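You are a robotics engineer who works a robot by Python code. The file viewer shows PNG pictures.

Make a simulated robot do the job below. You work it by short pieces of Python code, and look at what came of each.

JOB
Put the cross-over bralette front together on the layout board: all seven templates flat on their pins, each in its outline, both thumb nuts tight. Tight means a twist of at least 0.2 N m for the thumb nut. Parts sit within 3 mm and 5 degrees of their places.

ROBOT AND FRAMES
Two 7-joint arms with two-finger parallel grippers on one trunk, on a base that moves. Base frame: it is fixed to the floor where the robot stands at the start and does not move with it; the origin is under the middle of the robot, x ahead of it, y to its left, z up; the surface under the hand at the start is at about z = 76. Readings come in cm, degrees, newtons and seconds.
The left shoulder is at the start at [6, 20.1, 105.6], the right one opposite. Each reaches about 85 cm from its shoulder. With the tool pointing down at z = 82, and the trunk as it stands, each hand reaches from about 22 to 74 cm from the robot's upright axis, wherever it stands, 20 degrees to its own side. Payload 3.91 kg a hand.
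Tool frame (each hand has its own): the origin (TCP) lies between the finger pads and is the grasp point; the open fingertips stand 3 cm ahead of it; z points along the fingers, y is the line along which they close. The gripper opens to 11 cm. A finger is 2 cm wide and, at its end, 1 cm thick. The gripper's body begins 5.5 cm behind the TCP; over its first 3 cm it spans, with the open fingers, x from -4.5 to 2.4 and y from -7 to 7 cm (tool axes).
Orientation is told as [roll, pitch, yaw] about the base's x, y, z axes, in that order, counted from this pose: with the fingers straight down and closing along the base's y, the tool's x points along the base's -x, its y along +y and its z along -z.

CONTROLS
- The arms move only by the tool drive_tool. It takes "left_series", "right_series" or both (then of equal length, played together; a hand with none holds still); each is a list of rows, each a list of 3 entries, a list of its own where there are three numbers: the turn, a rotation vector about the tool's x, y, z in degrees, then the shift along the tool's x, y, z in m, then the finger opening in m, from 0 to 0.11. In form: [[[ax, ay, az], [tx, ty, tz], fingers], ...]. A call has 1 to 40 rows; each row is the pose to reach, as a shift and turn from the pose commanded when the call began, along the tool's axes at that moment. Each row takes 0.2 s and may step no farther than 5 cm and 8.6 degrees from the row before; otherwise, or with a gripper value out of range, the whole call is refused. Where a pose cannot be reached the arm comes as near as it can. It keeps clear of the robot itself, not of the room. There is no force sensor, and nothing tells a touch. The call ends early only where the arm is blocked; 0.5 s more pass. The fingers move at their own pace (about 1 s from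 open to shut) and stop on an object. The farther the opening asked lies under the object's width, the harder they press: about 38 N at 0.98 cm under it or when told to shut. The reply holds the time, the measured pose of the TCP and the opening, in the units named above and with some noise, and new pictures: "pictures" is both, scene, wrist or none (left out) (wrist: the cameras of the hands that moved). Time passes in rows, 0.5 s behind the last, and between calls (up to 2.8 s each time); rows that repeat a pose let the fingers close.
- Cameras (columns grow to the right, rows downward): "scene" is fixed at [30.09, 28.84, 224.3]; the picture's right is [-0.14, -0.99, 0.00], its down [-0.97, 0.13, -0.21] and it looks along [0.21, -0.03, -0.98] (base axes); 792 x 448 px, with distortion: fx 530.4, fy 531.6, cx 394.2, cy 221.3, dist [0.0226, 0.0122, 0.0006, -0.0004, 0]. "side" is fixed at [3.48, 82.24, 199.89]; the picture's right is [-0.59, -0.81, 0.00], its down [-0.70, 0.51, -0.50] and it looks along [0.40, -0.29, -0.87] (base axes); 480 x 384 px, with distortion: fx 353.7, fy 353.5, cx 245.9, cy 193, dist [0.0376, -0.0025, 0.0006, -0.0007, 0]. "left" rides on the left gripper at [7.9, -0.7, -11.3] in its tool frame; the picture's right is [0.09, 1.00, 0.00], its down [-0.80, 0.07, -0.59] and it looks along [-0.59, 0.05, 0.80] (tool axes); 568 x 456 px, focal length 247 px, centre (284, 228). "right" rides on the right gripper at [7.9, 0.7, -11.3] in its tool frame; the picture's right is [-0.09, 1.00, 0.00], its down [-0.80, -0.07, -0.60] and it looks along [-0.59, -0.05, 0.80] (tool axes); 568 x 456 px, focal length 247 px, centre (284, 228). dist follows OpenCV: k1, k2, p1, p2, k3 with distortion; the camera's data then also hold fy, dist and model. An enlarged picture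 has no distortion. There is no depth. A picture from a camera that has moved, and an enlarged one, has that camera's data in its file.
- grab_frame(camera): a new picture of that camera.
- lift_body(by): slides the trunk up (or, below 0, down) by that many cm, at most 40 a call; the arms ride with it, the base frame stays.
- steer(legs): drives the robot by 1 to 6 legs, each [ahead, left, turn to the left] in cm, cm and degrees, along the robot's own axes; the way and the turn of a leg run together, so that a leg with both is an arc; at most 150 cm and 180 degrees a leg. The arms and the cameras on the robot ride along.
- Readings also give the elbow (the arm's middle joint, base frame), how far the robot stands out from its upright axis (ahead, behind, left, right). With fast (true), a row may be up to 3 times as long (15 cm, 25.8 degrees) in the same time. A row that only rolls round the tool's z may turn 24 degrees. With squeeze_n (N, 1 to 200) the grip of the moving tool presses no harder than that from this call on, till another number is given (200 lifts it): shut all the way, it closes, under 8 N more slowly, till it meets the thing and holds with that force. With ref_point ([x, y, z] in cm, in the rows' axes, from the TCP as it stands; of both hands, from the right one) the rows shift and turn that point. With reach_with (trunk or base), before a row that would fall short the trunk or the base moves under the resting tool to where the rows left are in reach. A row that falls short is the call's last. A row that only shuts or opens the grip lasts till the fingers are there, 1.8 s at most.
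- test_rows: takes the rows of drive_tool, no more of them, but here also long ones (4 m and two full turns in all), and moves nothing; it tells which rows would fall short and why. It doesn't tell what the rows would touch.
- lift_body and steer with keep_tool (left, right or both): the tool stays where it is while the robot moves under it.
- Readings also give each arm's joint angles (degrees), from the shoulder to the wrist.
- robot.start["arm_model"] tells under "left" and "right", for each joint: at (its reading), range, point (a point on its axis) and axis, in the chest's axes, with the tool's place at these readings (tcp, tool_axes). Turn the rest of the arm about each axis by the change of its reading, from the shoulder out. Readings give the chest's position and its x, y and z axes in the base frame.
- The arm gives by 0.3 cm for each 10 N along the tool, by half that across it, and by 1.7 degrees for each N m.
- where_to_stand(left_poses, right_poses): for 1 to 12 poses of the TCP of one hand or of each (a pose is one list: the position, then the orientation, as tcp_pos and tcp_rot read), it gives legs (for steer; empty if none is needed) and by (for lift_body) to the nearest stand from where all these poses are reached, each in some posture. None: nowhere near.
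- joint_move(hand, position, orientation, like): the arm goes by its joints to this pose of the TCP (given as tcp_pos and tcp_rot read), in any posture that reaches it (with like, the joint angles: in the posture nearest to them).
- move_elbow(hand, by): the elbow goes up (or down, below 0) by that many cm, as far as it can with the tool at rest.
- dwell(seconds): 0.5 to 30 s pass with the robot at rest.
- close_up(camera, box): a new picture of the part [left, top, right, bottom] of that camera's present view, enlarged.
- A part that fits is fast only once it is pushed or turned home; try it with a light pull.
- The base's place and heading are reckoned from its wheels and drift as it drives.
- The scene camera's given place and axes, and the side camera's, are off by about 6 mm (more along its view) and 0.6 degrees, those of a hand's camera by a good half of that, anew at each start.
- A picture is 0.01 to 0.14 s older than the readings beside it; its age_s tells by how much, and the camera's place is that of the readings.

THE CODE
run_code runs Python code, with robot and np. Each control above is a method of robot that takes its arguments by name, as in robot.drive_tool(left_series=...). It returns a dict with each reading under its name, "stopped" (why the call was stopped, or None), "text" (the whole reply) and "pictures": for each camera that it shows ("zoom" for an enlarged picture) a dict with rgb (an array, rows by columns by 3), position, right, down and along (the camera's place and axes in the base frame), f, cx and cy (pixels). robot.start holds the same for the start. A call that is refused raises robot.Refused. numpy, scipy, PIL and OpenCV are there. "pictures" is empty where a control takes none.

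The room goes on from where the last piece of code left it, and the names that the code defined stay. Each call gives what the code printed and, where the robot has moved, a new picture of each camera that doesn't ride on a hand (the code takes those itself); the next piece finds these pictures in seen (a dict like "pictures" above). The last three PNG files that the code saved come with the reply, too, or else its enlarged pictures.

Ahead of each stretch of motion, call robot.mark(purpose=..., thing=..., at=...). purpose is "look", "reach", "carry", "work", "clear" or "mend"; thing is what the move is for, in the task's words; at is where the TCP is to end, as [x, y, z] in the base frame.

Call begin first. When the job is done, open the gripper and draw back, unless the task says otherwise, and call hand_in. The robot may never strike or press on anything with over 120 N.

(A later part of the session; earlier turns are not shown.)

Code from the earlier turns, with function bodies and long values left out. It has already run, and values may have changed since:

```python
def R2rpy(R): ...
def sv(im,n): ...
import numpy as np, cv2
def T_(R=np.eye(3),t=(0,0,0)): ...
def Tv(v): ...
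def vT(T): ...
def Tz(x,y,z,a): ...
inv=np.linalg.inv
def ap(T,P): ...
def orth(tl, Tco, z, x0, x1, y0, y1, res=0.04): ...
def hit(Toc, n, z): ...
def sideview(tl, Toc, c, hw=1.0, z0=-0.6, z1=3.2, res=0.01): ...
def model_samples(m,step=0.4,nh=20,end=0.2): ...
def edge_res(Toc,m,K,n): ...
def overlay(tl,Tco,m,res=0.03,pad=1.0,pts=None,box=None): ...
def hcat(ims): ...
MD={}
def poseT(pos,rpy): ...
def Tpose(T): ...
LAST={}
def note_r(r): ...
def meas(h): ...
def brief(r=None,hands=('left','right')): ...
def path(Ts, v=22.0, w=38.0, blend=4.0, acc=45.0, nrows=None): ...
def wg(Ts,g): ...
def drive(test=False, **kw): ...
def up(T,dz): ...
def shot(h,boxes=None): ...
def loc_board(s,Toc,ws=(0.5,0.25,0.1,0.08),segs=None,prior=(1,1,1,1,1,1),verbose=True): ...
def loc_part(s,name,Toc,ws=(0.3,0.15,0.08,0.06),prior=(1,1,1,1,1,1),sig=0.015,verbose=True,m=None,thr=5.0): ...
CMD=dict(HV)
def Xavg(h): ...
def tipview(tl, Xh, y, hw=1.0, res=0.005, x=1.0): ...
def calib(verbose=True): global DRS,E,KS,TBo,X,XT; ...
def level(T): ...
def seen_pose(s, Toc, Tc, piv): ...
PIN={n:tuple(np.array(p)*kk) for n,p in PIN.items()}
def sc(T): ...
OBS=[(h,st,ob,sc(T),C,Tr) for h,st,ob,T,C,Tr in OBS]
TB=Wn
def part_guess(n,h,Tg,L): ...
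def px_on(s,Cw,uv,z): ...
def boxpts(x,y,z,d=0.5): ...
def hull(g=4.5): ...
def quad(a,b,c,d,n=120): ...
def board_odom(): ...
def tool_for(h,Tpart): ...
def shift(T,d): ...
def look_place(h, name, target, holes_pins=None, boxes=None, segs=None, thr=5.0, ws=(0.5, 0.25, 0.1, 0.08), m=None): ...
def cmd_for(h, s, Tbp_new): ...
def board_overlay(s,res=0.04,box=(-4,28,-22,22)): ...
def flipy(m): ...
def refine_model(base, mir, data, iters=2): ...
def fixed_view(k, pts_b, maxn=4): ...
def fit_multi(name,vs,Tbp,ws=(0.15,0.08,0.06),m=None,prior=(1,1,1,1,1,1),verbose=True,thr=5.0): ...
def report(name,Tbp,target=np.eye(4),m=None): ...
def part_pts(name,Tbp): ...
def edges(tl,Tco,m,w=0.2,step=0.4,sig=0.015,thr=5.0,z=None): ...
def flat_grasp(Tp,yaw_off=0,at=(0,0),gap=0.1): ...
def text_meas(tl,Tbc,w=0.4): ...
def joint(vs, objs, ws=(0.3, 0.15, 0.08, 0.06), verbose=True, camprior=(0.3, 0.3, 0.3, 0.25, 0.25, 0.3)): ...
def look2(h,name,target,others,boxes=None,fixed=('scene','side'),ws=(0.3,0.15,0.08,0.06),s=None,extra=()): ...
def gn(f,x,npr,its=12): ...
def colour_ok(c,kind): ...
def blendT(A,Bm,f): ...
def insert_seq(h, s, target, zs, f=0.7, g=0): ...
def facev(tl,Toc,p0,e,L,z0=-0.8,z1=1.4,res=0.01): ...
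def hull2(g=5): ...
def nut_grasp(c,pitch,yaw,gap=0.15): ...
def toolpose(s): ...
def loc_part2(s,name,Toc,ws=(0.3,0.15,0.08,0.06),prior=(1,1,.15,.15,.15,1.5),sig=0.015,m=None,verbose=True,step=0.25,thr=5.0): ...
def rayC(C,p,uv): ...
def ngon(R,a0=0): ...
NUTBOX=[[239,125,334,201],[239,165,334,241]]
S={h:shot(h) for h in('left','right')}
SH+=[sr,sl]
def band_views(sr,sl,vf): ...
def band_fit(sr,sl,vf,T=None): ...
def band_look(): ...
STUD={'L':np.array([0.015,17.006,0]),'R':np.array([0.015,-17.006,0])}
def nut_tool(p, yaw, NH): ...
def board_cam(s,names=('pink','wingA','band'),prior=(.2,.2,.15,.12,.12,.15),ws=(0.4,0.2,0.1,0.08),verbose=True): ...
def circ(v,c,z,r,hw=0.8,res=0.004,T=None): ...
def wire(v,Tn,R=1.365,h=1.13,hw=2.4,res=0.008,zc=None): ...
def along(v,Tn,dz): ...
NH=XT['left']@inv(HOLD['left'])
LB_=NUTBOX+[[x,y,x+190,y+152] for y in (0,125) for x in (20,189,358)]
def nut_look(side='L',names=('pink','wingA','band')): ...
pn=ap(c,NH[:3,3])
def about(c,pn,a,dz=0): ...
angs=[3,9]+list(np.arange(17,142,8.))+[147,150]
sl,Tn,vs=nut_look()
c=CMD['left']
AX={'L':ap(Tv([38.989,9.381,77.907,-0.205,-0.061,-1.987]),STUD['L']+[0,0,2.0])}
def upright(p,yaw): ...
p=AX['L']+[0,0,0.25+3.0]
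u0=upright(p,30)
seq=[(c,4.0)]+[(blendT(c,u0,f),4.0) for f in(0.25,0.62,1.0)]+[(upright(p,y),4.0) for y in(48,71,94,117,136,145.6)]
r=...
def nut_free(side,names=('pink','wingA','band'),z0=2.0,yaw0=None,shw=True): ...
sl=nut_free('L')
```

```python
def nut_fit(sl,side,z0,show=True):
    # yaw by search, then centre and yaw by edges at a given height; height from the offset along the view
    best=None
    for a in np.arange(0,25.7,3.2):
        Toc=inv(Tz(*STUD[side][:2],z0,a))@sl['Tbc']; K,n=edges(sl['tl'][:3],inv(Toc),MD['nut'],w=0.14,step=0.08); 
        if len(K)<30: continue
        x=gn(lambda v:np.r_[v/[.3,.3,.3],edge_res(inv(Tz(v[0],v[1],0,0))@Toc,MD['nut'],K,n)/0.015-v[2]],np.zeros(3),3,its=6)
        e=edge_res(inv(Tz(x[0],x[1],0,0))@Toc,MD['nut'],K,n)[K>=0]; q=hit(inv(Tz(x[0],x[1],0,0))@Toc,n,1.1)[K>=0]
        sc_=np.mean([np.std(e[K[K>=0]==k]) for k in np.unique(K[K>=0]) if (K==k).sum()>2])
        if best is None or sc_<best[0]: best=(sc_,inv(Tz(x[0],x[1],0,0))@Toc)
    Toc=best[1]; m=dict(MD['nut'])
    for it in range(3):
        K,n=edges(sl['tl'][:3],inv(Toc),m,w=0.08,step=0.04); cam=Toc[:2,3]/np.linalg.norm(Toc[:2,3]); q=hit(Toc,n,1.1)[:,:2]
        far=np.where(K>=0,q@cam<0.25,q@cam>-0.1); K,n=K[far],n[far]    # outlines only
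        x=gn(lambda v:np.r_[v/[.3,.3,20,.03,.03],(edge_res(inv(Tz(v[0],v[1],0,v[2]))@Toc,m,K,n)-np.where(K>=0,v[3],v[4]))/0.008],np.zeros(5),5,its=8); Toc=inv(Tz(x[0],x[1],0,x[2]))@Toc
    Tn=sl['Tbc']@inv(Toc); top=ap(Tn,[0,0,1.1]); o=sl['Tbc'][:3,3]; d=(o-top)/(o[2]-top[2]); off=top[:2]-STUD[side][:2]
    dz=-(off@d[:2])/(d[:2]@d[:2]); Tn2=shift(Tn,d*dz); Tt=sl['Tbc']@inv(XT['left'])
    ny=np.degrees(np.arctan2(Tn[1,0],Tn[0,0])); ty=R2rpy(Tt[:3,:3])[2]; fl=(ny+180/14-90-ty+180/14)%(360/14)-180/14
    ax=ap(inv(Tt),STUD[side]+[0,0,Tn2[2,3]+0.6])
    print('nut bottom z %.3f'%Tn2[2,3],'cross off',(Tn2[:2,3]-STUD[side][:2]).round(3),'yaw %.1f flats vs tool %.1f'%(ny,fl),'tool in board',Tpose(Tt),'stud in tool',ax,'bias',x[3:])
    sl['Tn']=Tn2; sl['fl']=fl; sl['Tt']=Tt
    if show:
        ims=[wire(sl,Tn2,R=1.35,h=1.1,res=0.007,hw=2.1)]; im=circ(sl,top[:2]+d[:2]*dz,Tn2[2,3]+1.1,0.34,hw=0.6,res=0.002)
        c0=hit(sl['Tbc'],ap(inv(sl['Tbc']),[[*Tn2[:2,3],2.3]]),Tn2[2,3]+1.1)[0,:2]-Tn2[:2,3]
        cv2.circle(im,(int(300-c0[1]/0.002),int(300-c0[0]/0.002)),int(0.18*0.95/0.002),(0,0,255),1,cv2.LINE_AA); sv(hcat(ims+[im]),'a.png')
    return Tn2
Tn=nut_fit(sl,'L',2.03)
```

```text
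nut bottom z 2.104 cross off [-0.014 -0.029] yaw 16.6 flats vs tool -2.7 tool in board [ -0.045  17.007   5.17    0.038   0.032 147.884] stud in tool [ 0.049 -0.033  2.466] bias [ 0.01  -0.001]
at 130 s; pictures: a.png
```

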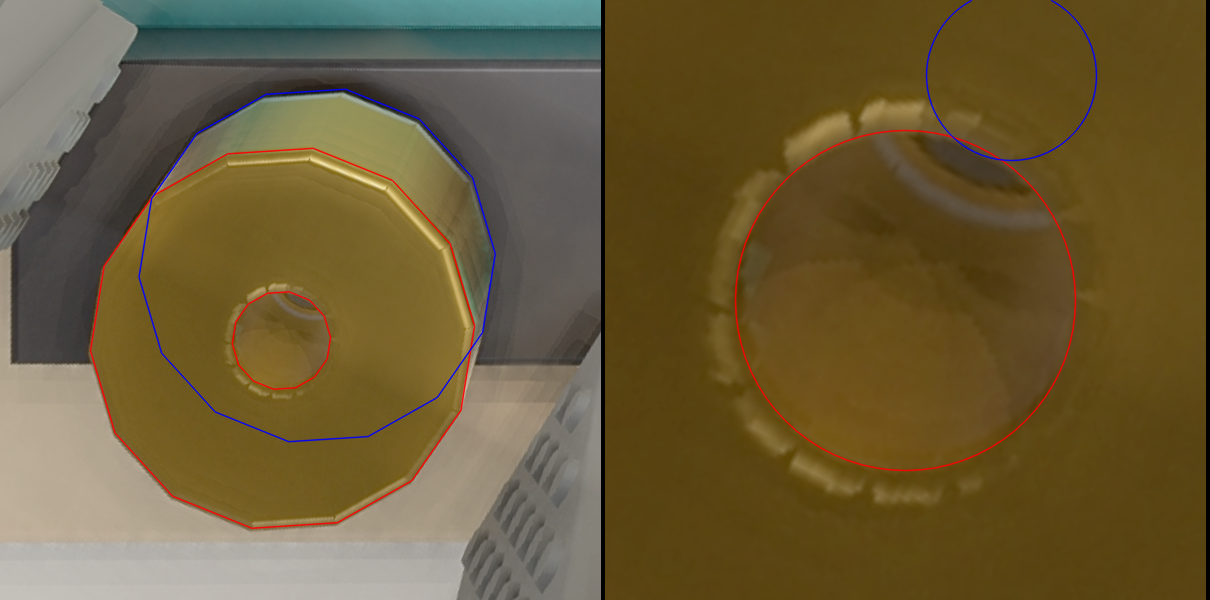

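```python
def roll_angles(A,mx=23.0):
    n=max(1,int(np.ceil((abs(A)-mx*0.9)/mx))+2) if abs(A)>50 else max(1,int(np.ceil(abs(A)/14)))
    w=np.ones(n)
    if abs(A)>50: w[0]=w[-1]=0.45
    return np.cumsum(w)/w.sum()*A
def rolled(c,a,dz=0): return c@Tv([0,0,dz,0,0,0])@Tz(0,0,0,a)
def rows_roll(lst):
    # list of (roll angle about tool z, advance cm, opening cm); keeps the rotation vector unwrapped
    return [[[0.0,0.0,float(a)],[0.0,0.0,float(d)/100],float(g)/100] for a,d,g in lst]
def run_roll(lst,**kw):
    r=note_r(robot.drive_tool(left_series=rows_roll(lst),**kw)); brief(r,('left',)); print('  ',[l for l in r['text'].split('\n') if 'allow' in l])
    CMD['left']=rolled(CMD['left'],lst[-1][0],lst[-1][1]); return r
A=300; an=2.7+roll_angles(A); print(np.diff(an).max())
lst=[(2.7,0,4.0),(2.7,0,0)]+[(a,0.085*(a-2.7)/A,0) for a in an]
try: r=run_roll(lst,squeeze_n=20)
except robot.Refused as e: print('refused',e)
sl=nut_free('L'); Tn=nut_fit(sl,'L',1.95); sv(hcat([sl['full']['rgb'],sl['tl'][2]['rgb']]),'b.png')
```

```text
21.582733812949648
t 135.0 base [-0.25, 5.22, -0.6] chest [0.14, 5.15, 105.69]
  left [39.57, 26.07, 82.99] [0.2, -0.3, -157.5] open 2.62 q [29.7, 41.7, 32.4, 118.6, -65.8, 45.4, -104.7] elb [26.09, 44.06, 125.47]
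   ["left joints allow a turn about the tool's z of: [70.0, -360.0]"]
   {('left', 'pink'): (90, 0.005), ('left', 'wingA'): (50, 0.011), ('left', 'band'): (149, 0.01)}
   cam left [ 0.245  0.112  0.024 -0.006 -0.036 -0.22 ]
nut bottom z 1.848 cross off [ 0.025 -0.041] yaw 26.4 flats vs tool 1.8 tool in board [   0.029   16.969    5.016    0.042   -0.295 -155.45 ] stud in tool [ 0.016 -0.042  2.568] bias [0.007 0.003]
at 135 s; pictures: scene, side, a.png, b.png
```

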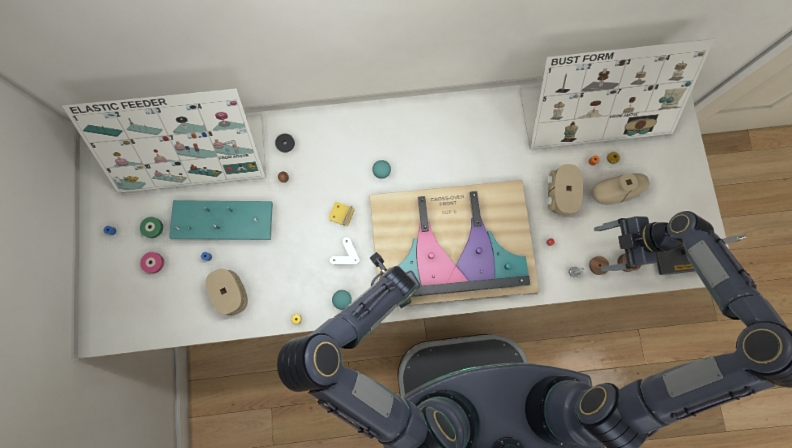

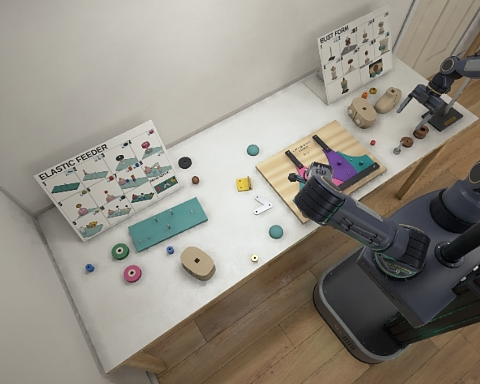

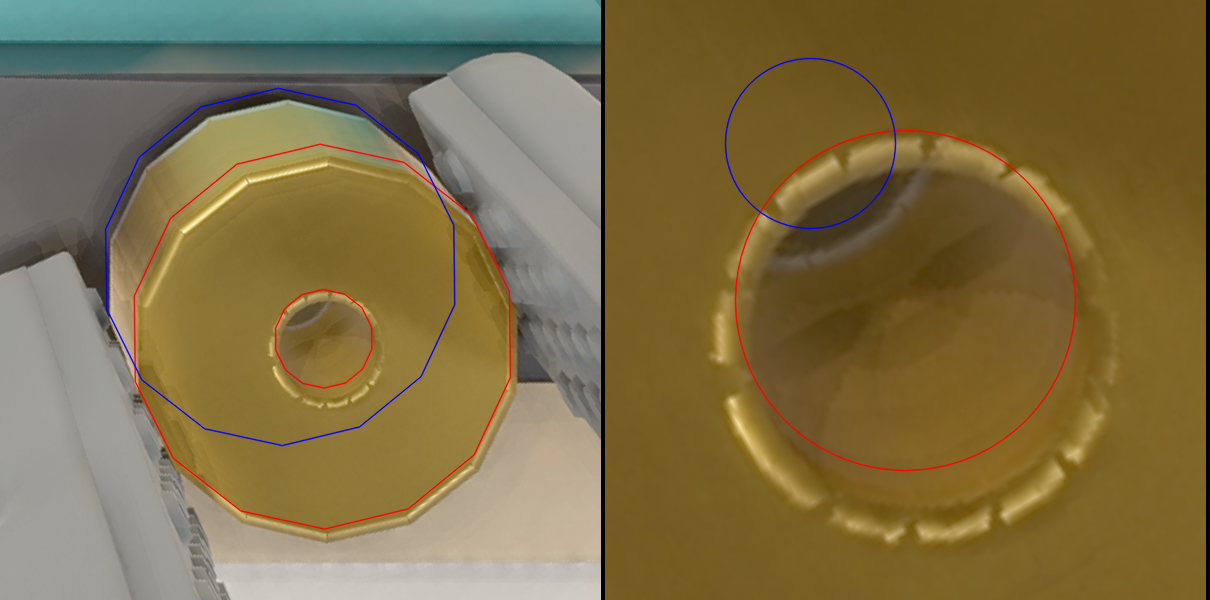

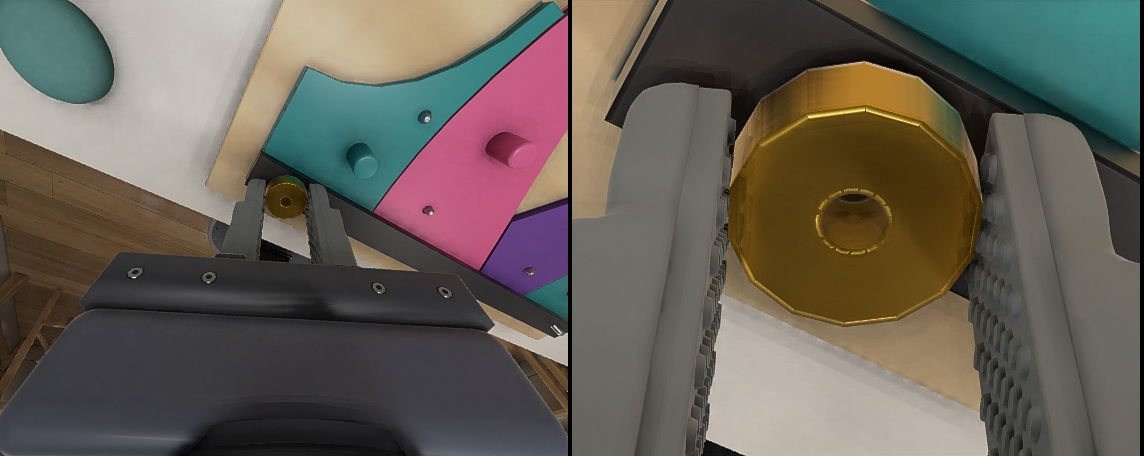

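```python
def bore(sl,ztool=1.95,hw=0.75,res=0.0025):
    # plane of the nut's top in the tool frame; up in the picture is toward the camera
    Xc=XT['left']; o=Xc[:3,3]; a=np.degrees(np.arctan2(o[1],o[0])); F=Tz(0,0,ztool,a)@T_(np.diag([1,-1,-1.]))
    im=orth(sl['tl'][:3],inv(Xc)@F,0,-hw,hw,-hw,hw,res); g=im.astype(float)
    return im
def bore_show(sls,zs=None):
    ims=[]
    for sl in sls:
        im=bore(sl); g=(255*(im/255.)**0.6); g=np.clip((g-g.mean())*2.2+128,0,255).astype(np.uint8).copy()
        for y in range(0,600,20): cv2.line(g,(0,y),(12 if y%100 else 30,y),(255,0,0),1)
        ims.append(g)
    return hcat(ims)
NS=[SH[-2],SH[-1]]; sv(bore_show(NS),'a.png')
```

```text
at 135 s; pictures: a.png
```

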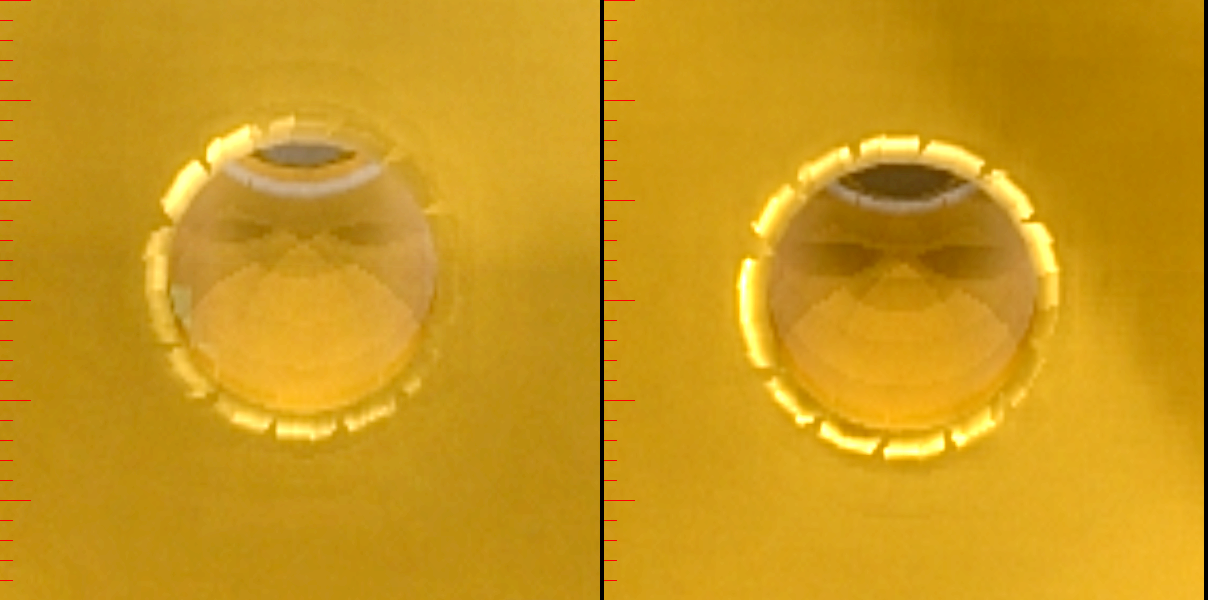

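```python
def nut_fit2(sl,side,z0):
    # bore centre from its rim, then far outline; both start from the nut's known place in the hand
    Tt=sl['Tbc']@inv(XT['left']); ty=R2rpy(Tt[:3,:3])[2]; best=None
    m=MD['nut']; P,N,K=model_samples(dict(poly=ngon(1.35),holes=[]),0.05,end=0.08)
    o=sl['Tbc'][:3,3]; u=(o[:2]-STUD[side][:2]); sl_=np.linalg.norm(u)/(o[2]-z0-1.1); u/=np.linalg.norm(u)
    R=orth(sl['tl'][:3],inv(sl['Tbc']),z0+1.1,STUD[side][0]-2.6,STUD[side][0]+2.6,STUD[side][1]-2.6,STUD[side][1]+2.6,0.005).astype(np.float32)
    br=cv2.GaussianBlur((R[...,0]-R[...,2])/(R[...,0]+R[...,2]+20),(0,0),2.0)
    def score(x):
        T=Tz(x[0],x[1],0,x[2]); Q=ap(T,np.c_[P,0*K])[:,:2]; Nn=N@T[:2,:2].T; d=Nn@u; out=0
        for sel,z in((d<-0.35,1.07),(d>0.45,0.04)):
            q=np.c_[Q[sel]+STUD[side][:2],np.full(sel.sum(),z0+z)]; q=(o+(q-o)*((z0+1.1-o[2])/(q[:,2]-o[2]))[:,None])[:,:2]-STUD[side][:2]
            f=lambda q:map_coordinates(br,[(2.6-q[:,0])/0.005,(2.6-q[:,1])/0.005],order=1)
            out+=np.mean(f(q-Nn[sel]*(0.02+x[3]))-f(q+Nn[sel]*(0.02-x[3])))
        return -out
    g=[(score([a,b,y,0]),a,b,y) for a in np.arange(-0.2,0.21,0.04) for b in np.arange(-0.2,0.21,0.04) for y in np.arange(0,25.7,3.2)]; g.sort()
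    x=minimize(score,[*g[0][1:],0],method='Nelder-Mead',options=dict(initial_simplex=np.array([*g[0][1:],0])+np.vstack([np.zeros(4),np.diag([.03,.03,2,.01])]))).x
    dz=-(x[:2]@u)/sl_; Tn=Tz(*(STUD[side][:2]+x[:2]+u*sl_*dz),z0+dz,x[2]); fl=(x[2]+180/14-90-ty+180/14)%(360/14)-180/14
    print('t',sl['time'],'nut bottom z %.3f'%Tn[2,3],'cross',(Tn[:2,3]-STUD[side][:2]).round(3),'yaw %.1f vs tool %.1f'%(x[2]%(360/14),fl),'inset %.3f'%x[3],'tool',Tpose(Tt),'stud in tool',ap(inv(Tt),STUD[side]+[0,0,Tn[2,3]+0.6])[:2])
    sl['Tn']=Tn; sl['fl']=fl; sl['Tt']=Tt; return Tn
from scipy.ndimage import map_coordinates
from scipy.optimize import minimize
for x in NS: nut_fit2(x,'L',2.0)
F=360/14
r=run_roll([(0,0,4.0)]+[(a,0,4.0) for a in roll_angles(-(13*F+1.5),24)])
sl=nut_free('L',shw=False); NS.append(sl); nut_fit2(sl,'L',1.95)
A=13*F; r=run_roll([(0,0,0)]+[(a,0.09*a/A,0) for a in roll_angles(A,24)])
sl=nut_free('L',shw=False); NS.append(sl); nut_fit2(sl,'L',1.85)
sv(bore_show(NS[-2:]),'a.png'); sv(hcat([wire(x,x['Tn'],R=1.35,h=1.1,res=0.011,hw=2.1) for x in NS]),'b.png')
```

```text
t 130.4 nut bottom z 2.172 cross [-0.016 -0.033] yaw 16.7 vs tool -2.6 inset 0.009 tool [ -0.045  17.007   5.17    0.038   0.032 147.884] stud in tool [ 0.049 -0.033]
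t 135.0 nut bottom z 2.047 cross [ 0.016 -0.026] yaw 25.6 vs tool 1.1 inset 0.026 tool [   0.029   16.969    5.016    0.042   -0.295 -155.45 ] stud in tool [ 0.015 -0.042]
t 139.1 base [-0.24, 5.22, -0.6] chest [0.14, 5.14, 105.68]
  left [39.5, 26.37, 83.07] [0.1, -0.1, 178.7] open 4.03 q [-30.6, 45.9, -43.0, 118.7, 22.9, 25.1, 156.5] elb [27.32, 21.6, 131.79]
   ["left joints allow a turn about the tool's z of: [360.0, -50.0]"]
t 139.1 nut bottom z 2.107 cross [-0.  0.] yaw 25.4 vs tool -1.1 inset 0.006 tool [   0.037   17.076    5.141    0.017   -0.174 -179.203] stud in tool [-0.016  0.069]
t 143.7 base [-0.25, 5.22, -0.6] chest [0.12, 5.12, 105.71]
  left [39.55, 26.24, 83.04] [0.3, 0.0, -155.9] open 2.52 q [26.3, 40.5, 27.8, 118.8, -63.8, 42.4, -104.5] elb [25.98, 42.98, 126.52]
   ["left joints allow a turn about the tool's z of: [70.0, -360.0]"]
t 143.7 nut bottom z 1.956 cross [ 0.004 -0.007] yaw 6.0 vs tool 5.8 inset 0.012 tool [   0.046   17.012    4.947    0.189    0.028 -154.   ] stud in tool [-0.032 -0.016]
at 144 s; pictures: scene, side, a.png, b.png
```

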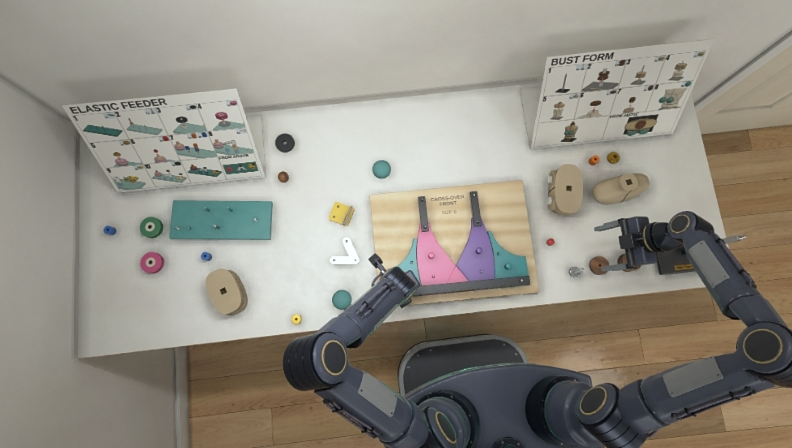

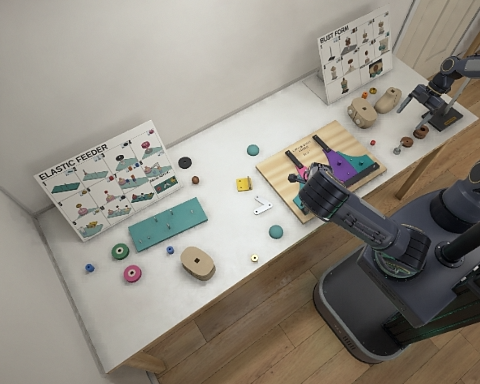

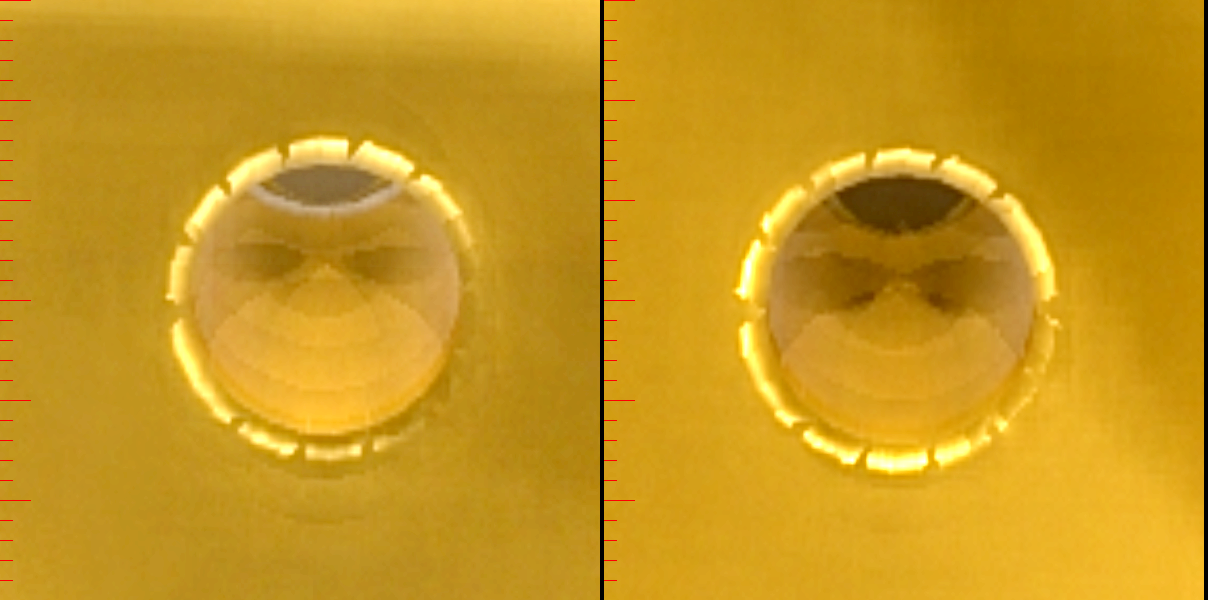

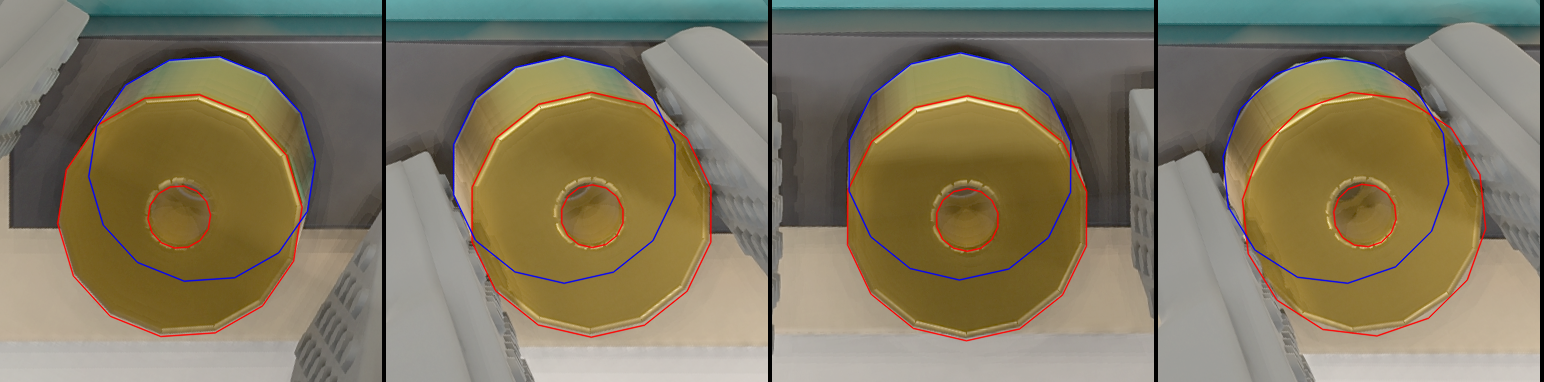

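```python
def cycle(back=13*F,fwd=13*F,adv=0.06,lift=0.0):
    lst=[(0,0,4.0)]+[(a,-lift*a/-back,4.0) for a in roll_angles(-back,24)]+[(-back,-lift,0)]+[(a-back,-lift+adv*a/fwd,0) for a in roll_angles(fwd,24)]
    r=run_roll(lst); assert not r['stopped'] and 2.3<LAST['left_opening']<2.8; return r
for i in range(3):
    cycle(adv=0.08,lift=0.02)
    sl=nut_free('L',shw=False); NS.append(sl); nut_fit2(sl,'L',1.8-0.08*i)
sv(bore_show(NS[-3:]),'a.png'); sv(hcat([x['tl'][2]['rgb'] for x in NS[-3:]]),'b.png')
```

```text
t 152.6 base [-0.24, 5.22, -0.6] chest [0.18, 5.16, 105.6]
  left [39.57, 26.24, 82.99] [0.1, -0.1, -155.9] open 2.52 q [25.1, 40.1, 26.5, 118.7, -62.6, 42.0, -105.1] elb [25.89, 42.49, 126.7]
   ["left joints allow a turn about the tool's z of: [70.0, -360.0]"]
t 152.6 nut bottom z 1.861 cross [ 0.013 -0.02 ] yaw 5.6 vs tool 5.1 inset 0.021 tool [   0.072   16.992    4.887   -0.071   -0.089 -153.864] stud in tool [-0.041 -0.034]
t 161.6 base [-0.24, 5.22, -0.7] chest [0.16, 5.23, 105.64]
  left [39.68, 26.3, 82.83] [0.3, 0.1, -155.9] open 2.52 q [25.8, 40.3, 27.1, 118.6, -63.4, 42.1, -104.7] elb [26.41, 43.05, 126.29]
   ["left joints allow a turn about the tool's z of: [70.0, -360.0]"]
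t 161.6 nut bottom z 1.780 cross [ 0.013 -0.021] yaw 7.8 vs tool 7.4 inset 0.022 tool [   0.227   17.076    4.844    0.094    0.107 -153.87 ] stud in tool [-0.225 -0.035]
t 170.8 base [-0.24, 5.22, -0.6] chest [0.11, 5.25, 105.66]
  left [39.59, 26.21, 82.81] [0.1, 0.2, -155.4] open 2.55 q [25.6, 40.5, 27.0, 118.8, -63.9, 42.1, -103.4] elb [26.32, 42.88, 126.57]
   ["left joints allow a turn about the tool's z of: [70.0, -360.0]"]
t 170.8 nut bottom z 1.747 cross [ 0.014 -0.022] yaw 2.4 vs tool 1.4 inset 0.016 tool [   0.07    16.987    4.808   -0.101    0.181 -153.208] stud in tool [-0.048 -0.037]
at 171 s; pictures: scene, side, a.png, b.png
```

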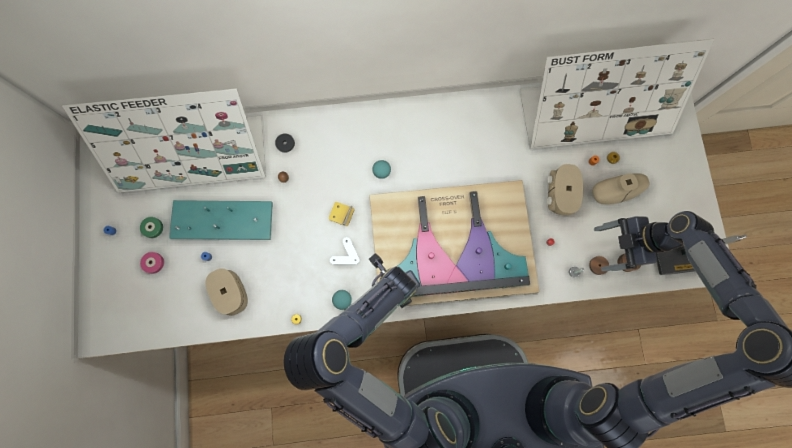

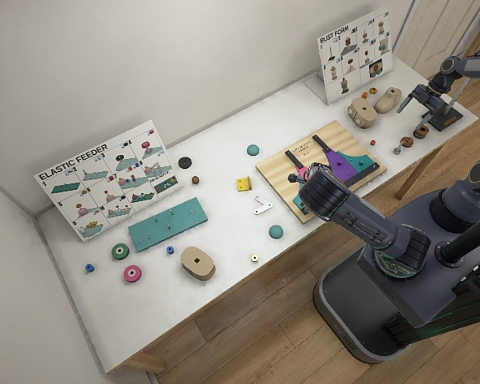

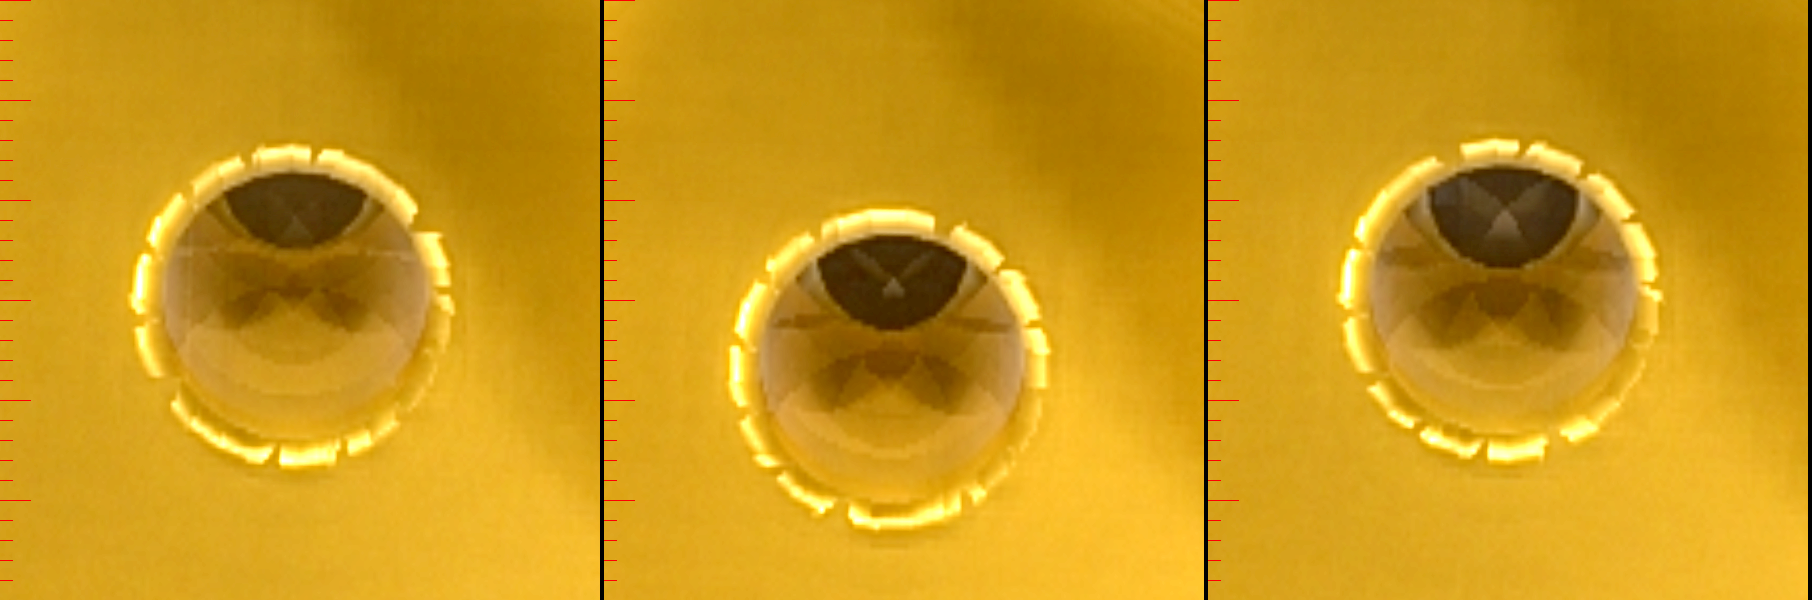

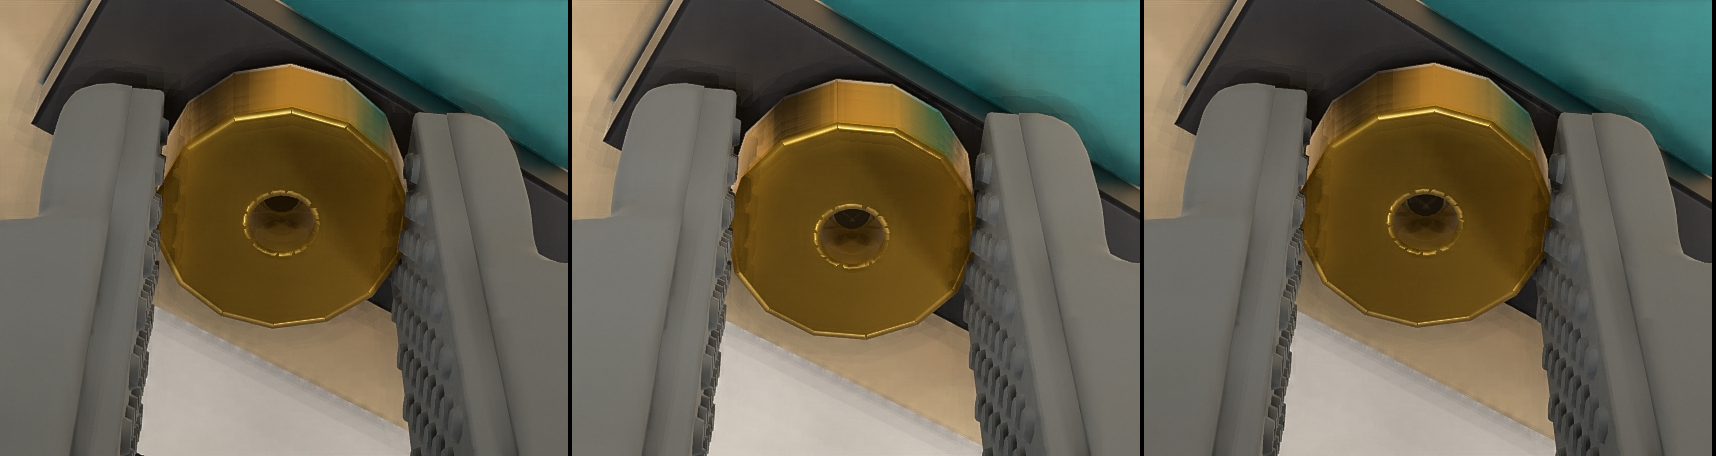

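```python
x=[q for q in SH if q['h']=='left' and abs(q['time']-121.2)<0.2][0]
p=ap(inv(TB),[36.56,54.6,76])
q=hit(x['Tbc'],np.array([rayC(np.eye(4),x['full'],(26,211))[1]]),-0.9)[0]; print(p,q)
i1=sideview(x['tl'],x['Tbc'],p[:2],hw=2.2,z0=-3.5,z1=1.0,res=0.009)
vs=fixed_view('side',STUD['L']+np.array([[0,0,0],[0,0,3.]]))
sv(hcat([i1,cv2.resize(vs['tl'][0]['rgb'][92:292,140:340],(500,500),interpolation=cv2.INTER_CUBIC)]),'a.png')
x2=[q for q in SH if q['h']=='left' and abs(q['time']-127.5)<0.2][0]
sv(hcat([(255*(y['tl'][1]['rgb']/255.)**0.5).astype(np.uint8) for y in(x2,NS[-1])]),'b.png')
print(sl['full']['rgb'].shape); sv(sl['full']['rgb'],'c.png')
```

```text
[-4.061 45.08  -1.939] [-3.708 44.321 -0.9  ]
(456, 568, 3)
at 171 s; pictures: a.png, b.png, c.png
```

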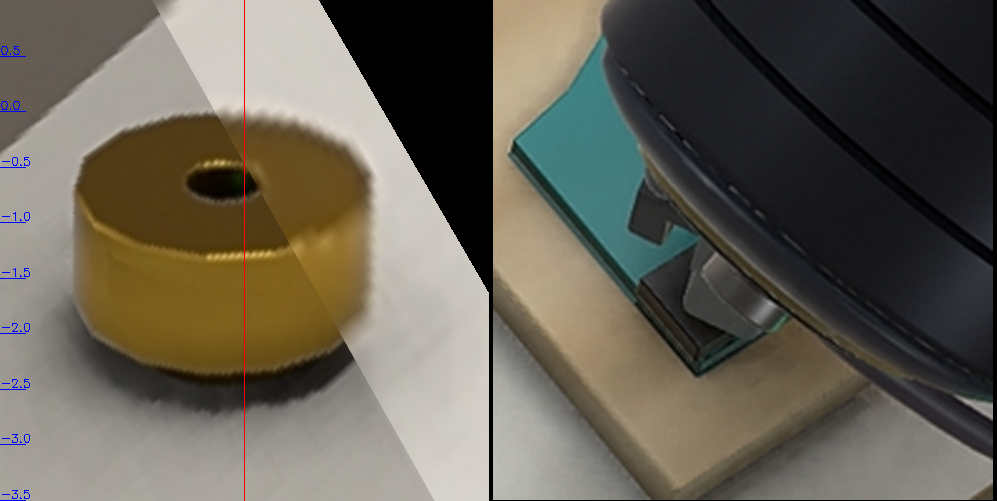

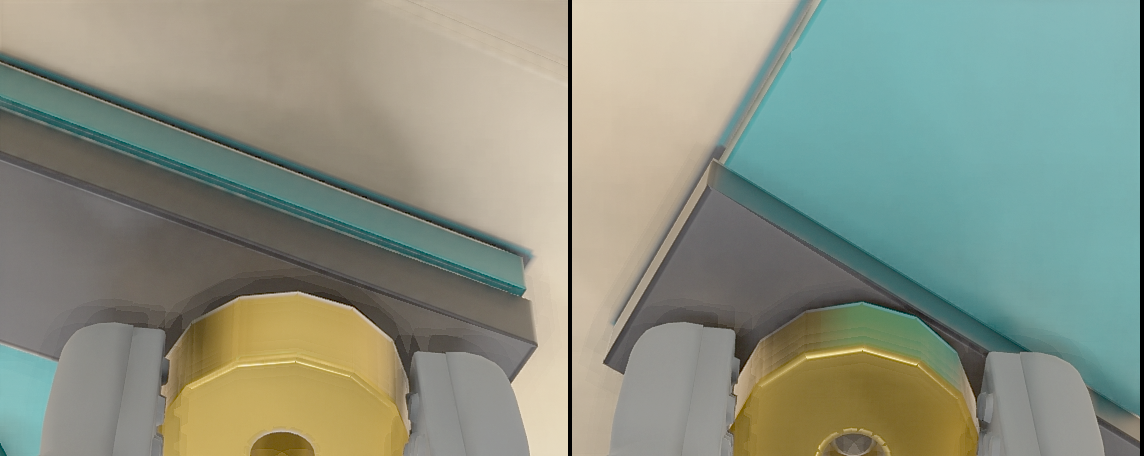

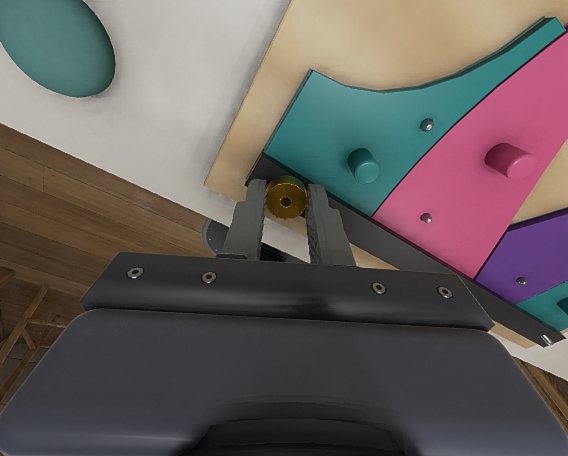

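```python
def lag(s): return ((R2rpy(s['Tt'][:3,:3])[2]-R2rpy(CMD['left'][:3,:3])[2])+180)%360-180
print('free-running lag',[round(((R2rpy(x['Tt'][:3,:3])[2]-R2rpy(CMD['left'][:3,:3])[2])+180)%360-180,2) for x in NS[-4:]])
r=run_roll([(0,0,0),(3,0,0),(6,0,0),(8,0,0)],squeeze_n=28)
sl=nut_free('L',shw=False); NS.append(sl); nut_fit2(sl,'L',1.7); print('lag',lag(sl),'reading',LAST['left_tcp_rot'][2]-R2rpy(CMD['left'][:3,:3])[2])
sv(hcat([circ(x,STUD['L'],2.8,[0.34],hw=1.7,res=0.005) for x in NS[-2:]]),'a.png')
```

```text
free-running lag [np.float64(1.6), np.float64(1.74), np.float64(1.73), np.float64(2.39)]
t 171.9 base [-0.24, 5.22, -0.6] chest [0.12, 5.24, 105.66]
  left [39.75, 26.15, 82.89] [0.3, 0.2, -162.8] open 2.59 q [26.7, 40.7, 28.2, 118.8, -64.5, 42.5, -110.8] elb [26.23, 43.32, 126.47]
   ["left joints allow a turn about the tool's z of: [60.0, -360.0]"]
t 171.9 nut bottom z 1.789 cross [ 0.005 -0.01 ] yaw 1.0 vs tool 7.5 inset 0.016 tool [   0.151   17.037    4.87     0.054    0.134 -160.803] stud in tool [-0.144 -0.018]
lag 2.797161437662453 reading 0.799999999999784
at 172 s; pictures: scene, side, a.png
```

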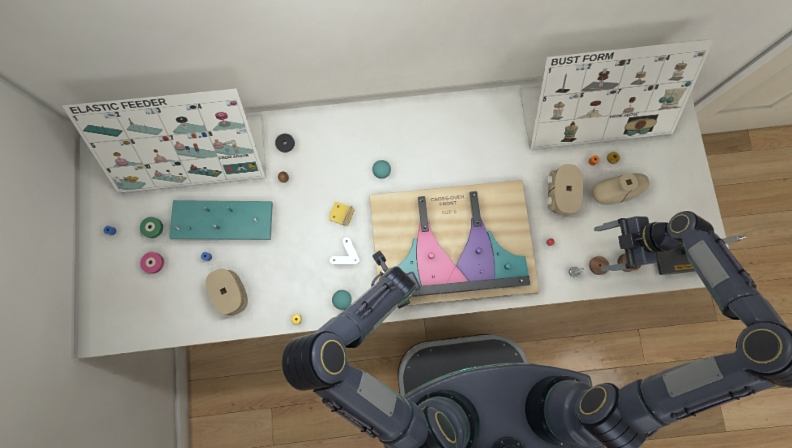

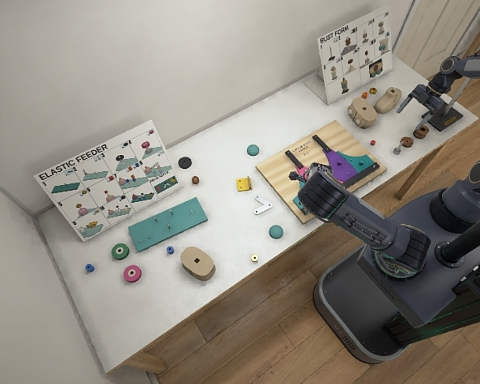

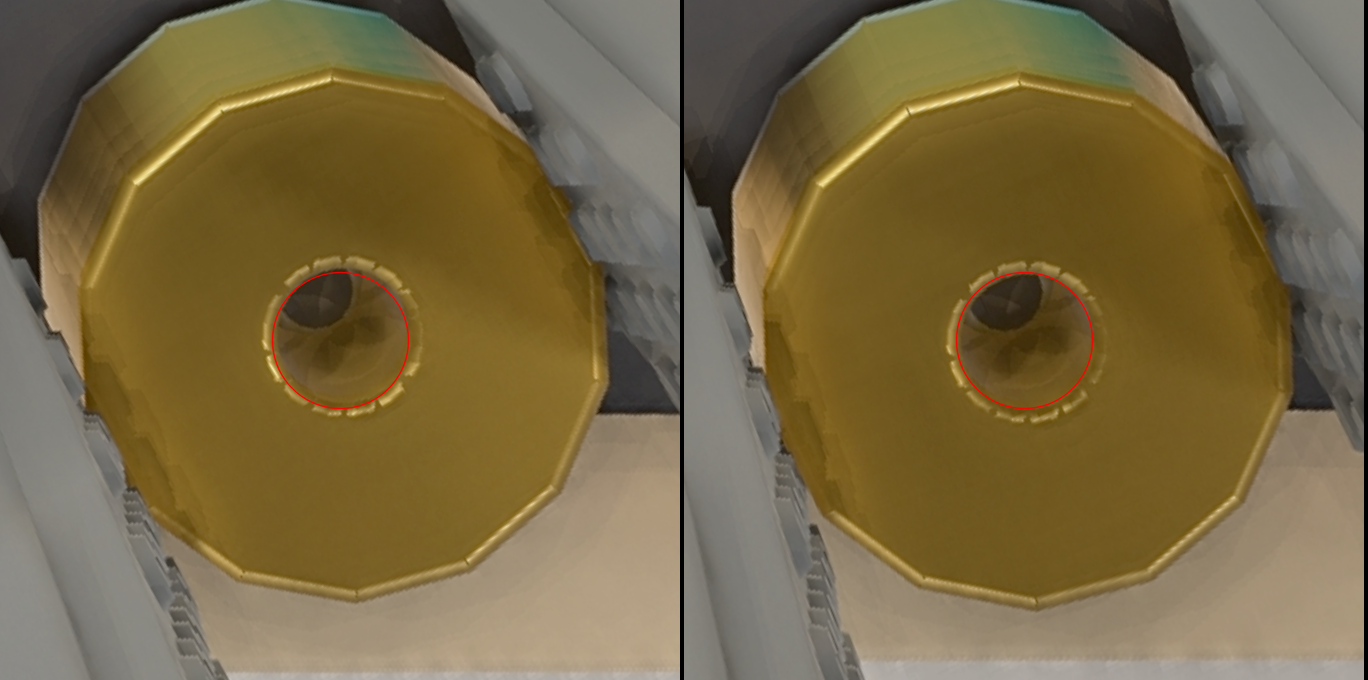

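```python
c=CMD['left']; calib(verbose=False); DR=DRS[-1]
pn=ap(DR,[36.6,54.55,75.87]); print(pn)
yawN=-45.6; hv=poseT([pn[0],pn[1],pn[2]+3.4+4.0],[0,0,yawN]); lift=up(c,4.0)@Tz(0,0,0,-12)
robot.mark(purpose='clear',thing='thumb nut on the left stud',at=[float(x) for x in lift[:3,3]])
r=drive(left=(c,[(c,5.0)]+wg(path([c,up(c,1.8),lift],v=12,blend=1),5.0)),squeeze_n=200); CMD['left']=lift
sl=nut_free('L',shw=False); sv(sl['full']['rgb'],'c.png'); sv(circ(sl,STUD['L'],2.8,[0.34],hw=1.9,res=0.005),'b.png')
robot.mark(purpose='reach',thing='near thumb nut',at=[float(pn[0]),float(pn[1]),float(pn[2]+3.4)])
mid=poseT([pn[0]+0.3,pn[1]-2,87.5],[0,0,-58])
r=drive(left=(lift,wg(path([lift,mid,hv],blend=3,v=[20,10],w=41),5.0))); CMD['left']=hv
sl=shot('left',NUTBOX); SH.append(sl); S['left']=sl
Tn=Tz(pn[0],pn[1],pn[2]+0.3,5.7)
sl['Toc'],sl['Mp']=loc_part2(sl,'nut',inv(Tn)@toolpose(sl)@XT['left'],ws=(0.3,0.2,0.1,0.06),prior=(1,1,.05,.05,.05,5),step=0.08)
T=CMD['left']@XT['left']@inv(sl['Toc']); print(vT(T),vT(toolpose(sl)@XT['left']@inv(sl['Toc'])))
sv(hcat([sl['full']['rgb'],overlay(sl['tl'],inv(sl['Toc']),MD['nut'],pts=sl['Mp'][1],res=0.008)]),'a.png')
```

```text
[36.52  54.249 75.974]
t 173.7 base [-0.24, 5.22, -0.6] chest [0.11, 5.16, 105.61]
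  left [39.54, 26.34, 86.86] [0.2, 0.0, -151.7] open 4.99 q [26.5, 34.3, 30.8, 118.8, -55.6, 46.2, -106.3] elb [23.51, 43.04, 129.01]
t 177.7 base [-0.24, 5.22, -0.6] chest [0.1, 5.21, 105.65]
  left [36.5, 54.12, 83.48] [-0.1, 0.1, -45.5] open 4.99 q [50.6, 31.1, 10.1, 100.3, -32.4, 39.6, -63.8] elb [17.63, 47.76, 128.32]
   nut n 111 mad 0.031 outer -0.03 holes [(20, -0.031)] shift [-0.038  0.031  0.083 -0.004 -0.005 -0.968]
[36.53  54.362 76.053 -0.081 -0.116  6.61 ] [36.562 54.223 76.191  0.004  0.005  6.668]
at 178 s; pictures: scene, side, c.png, b.png, a.png
```

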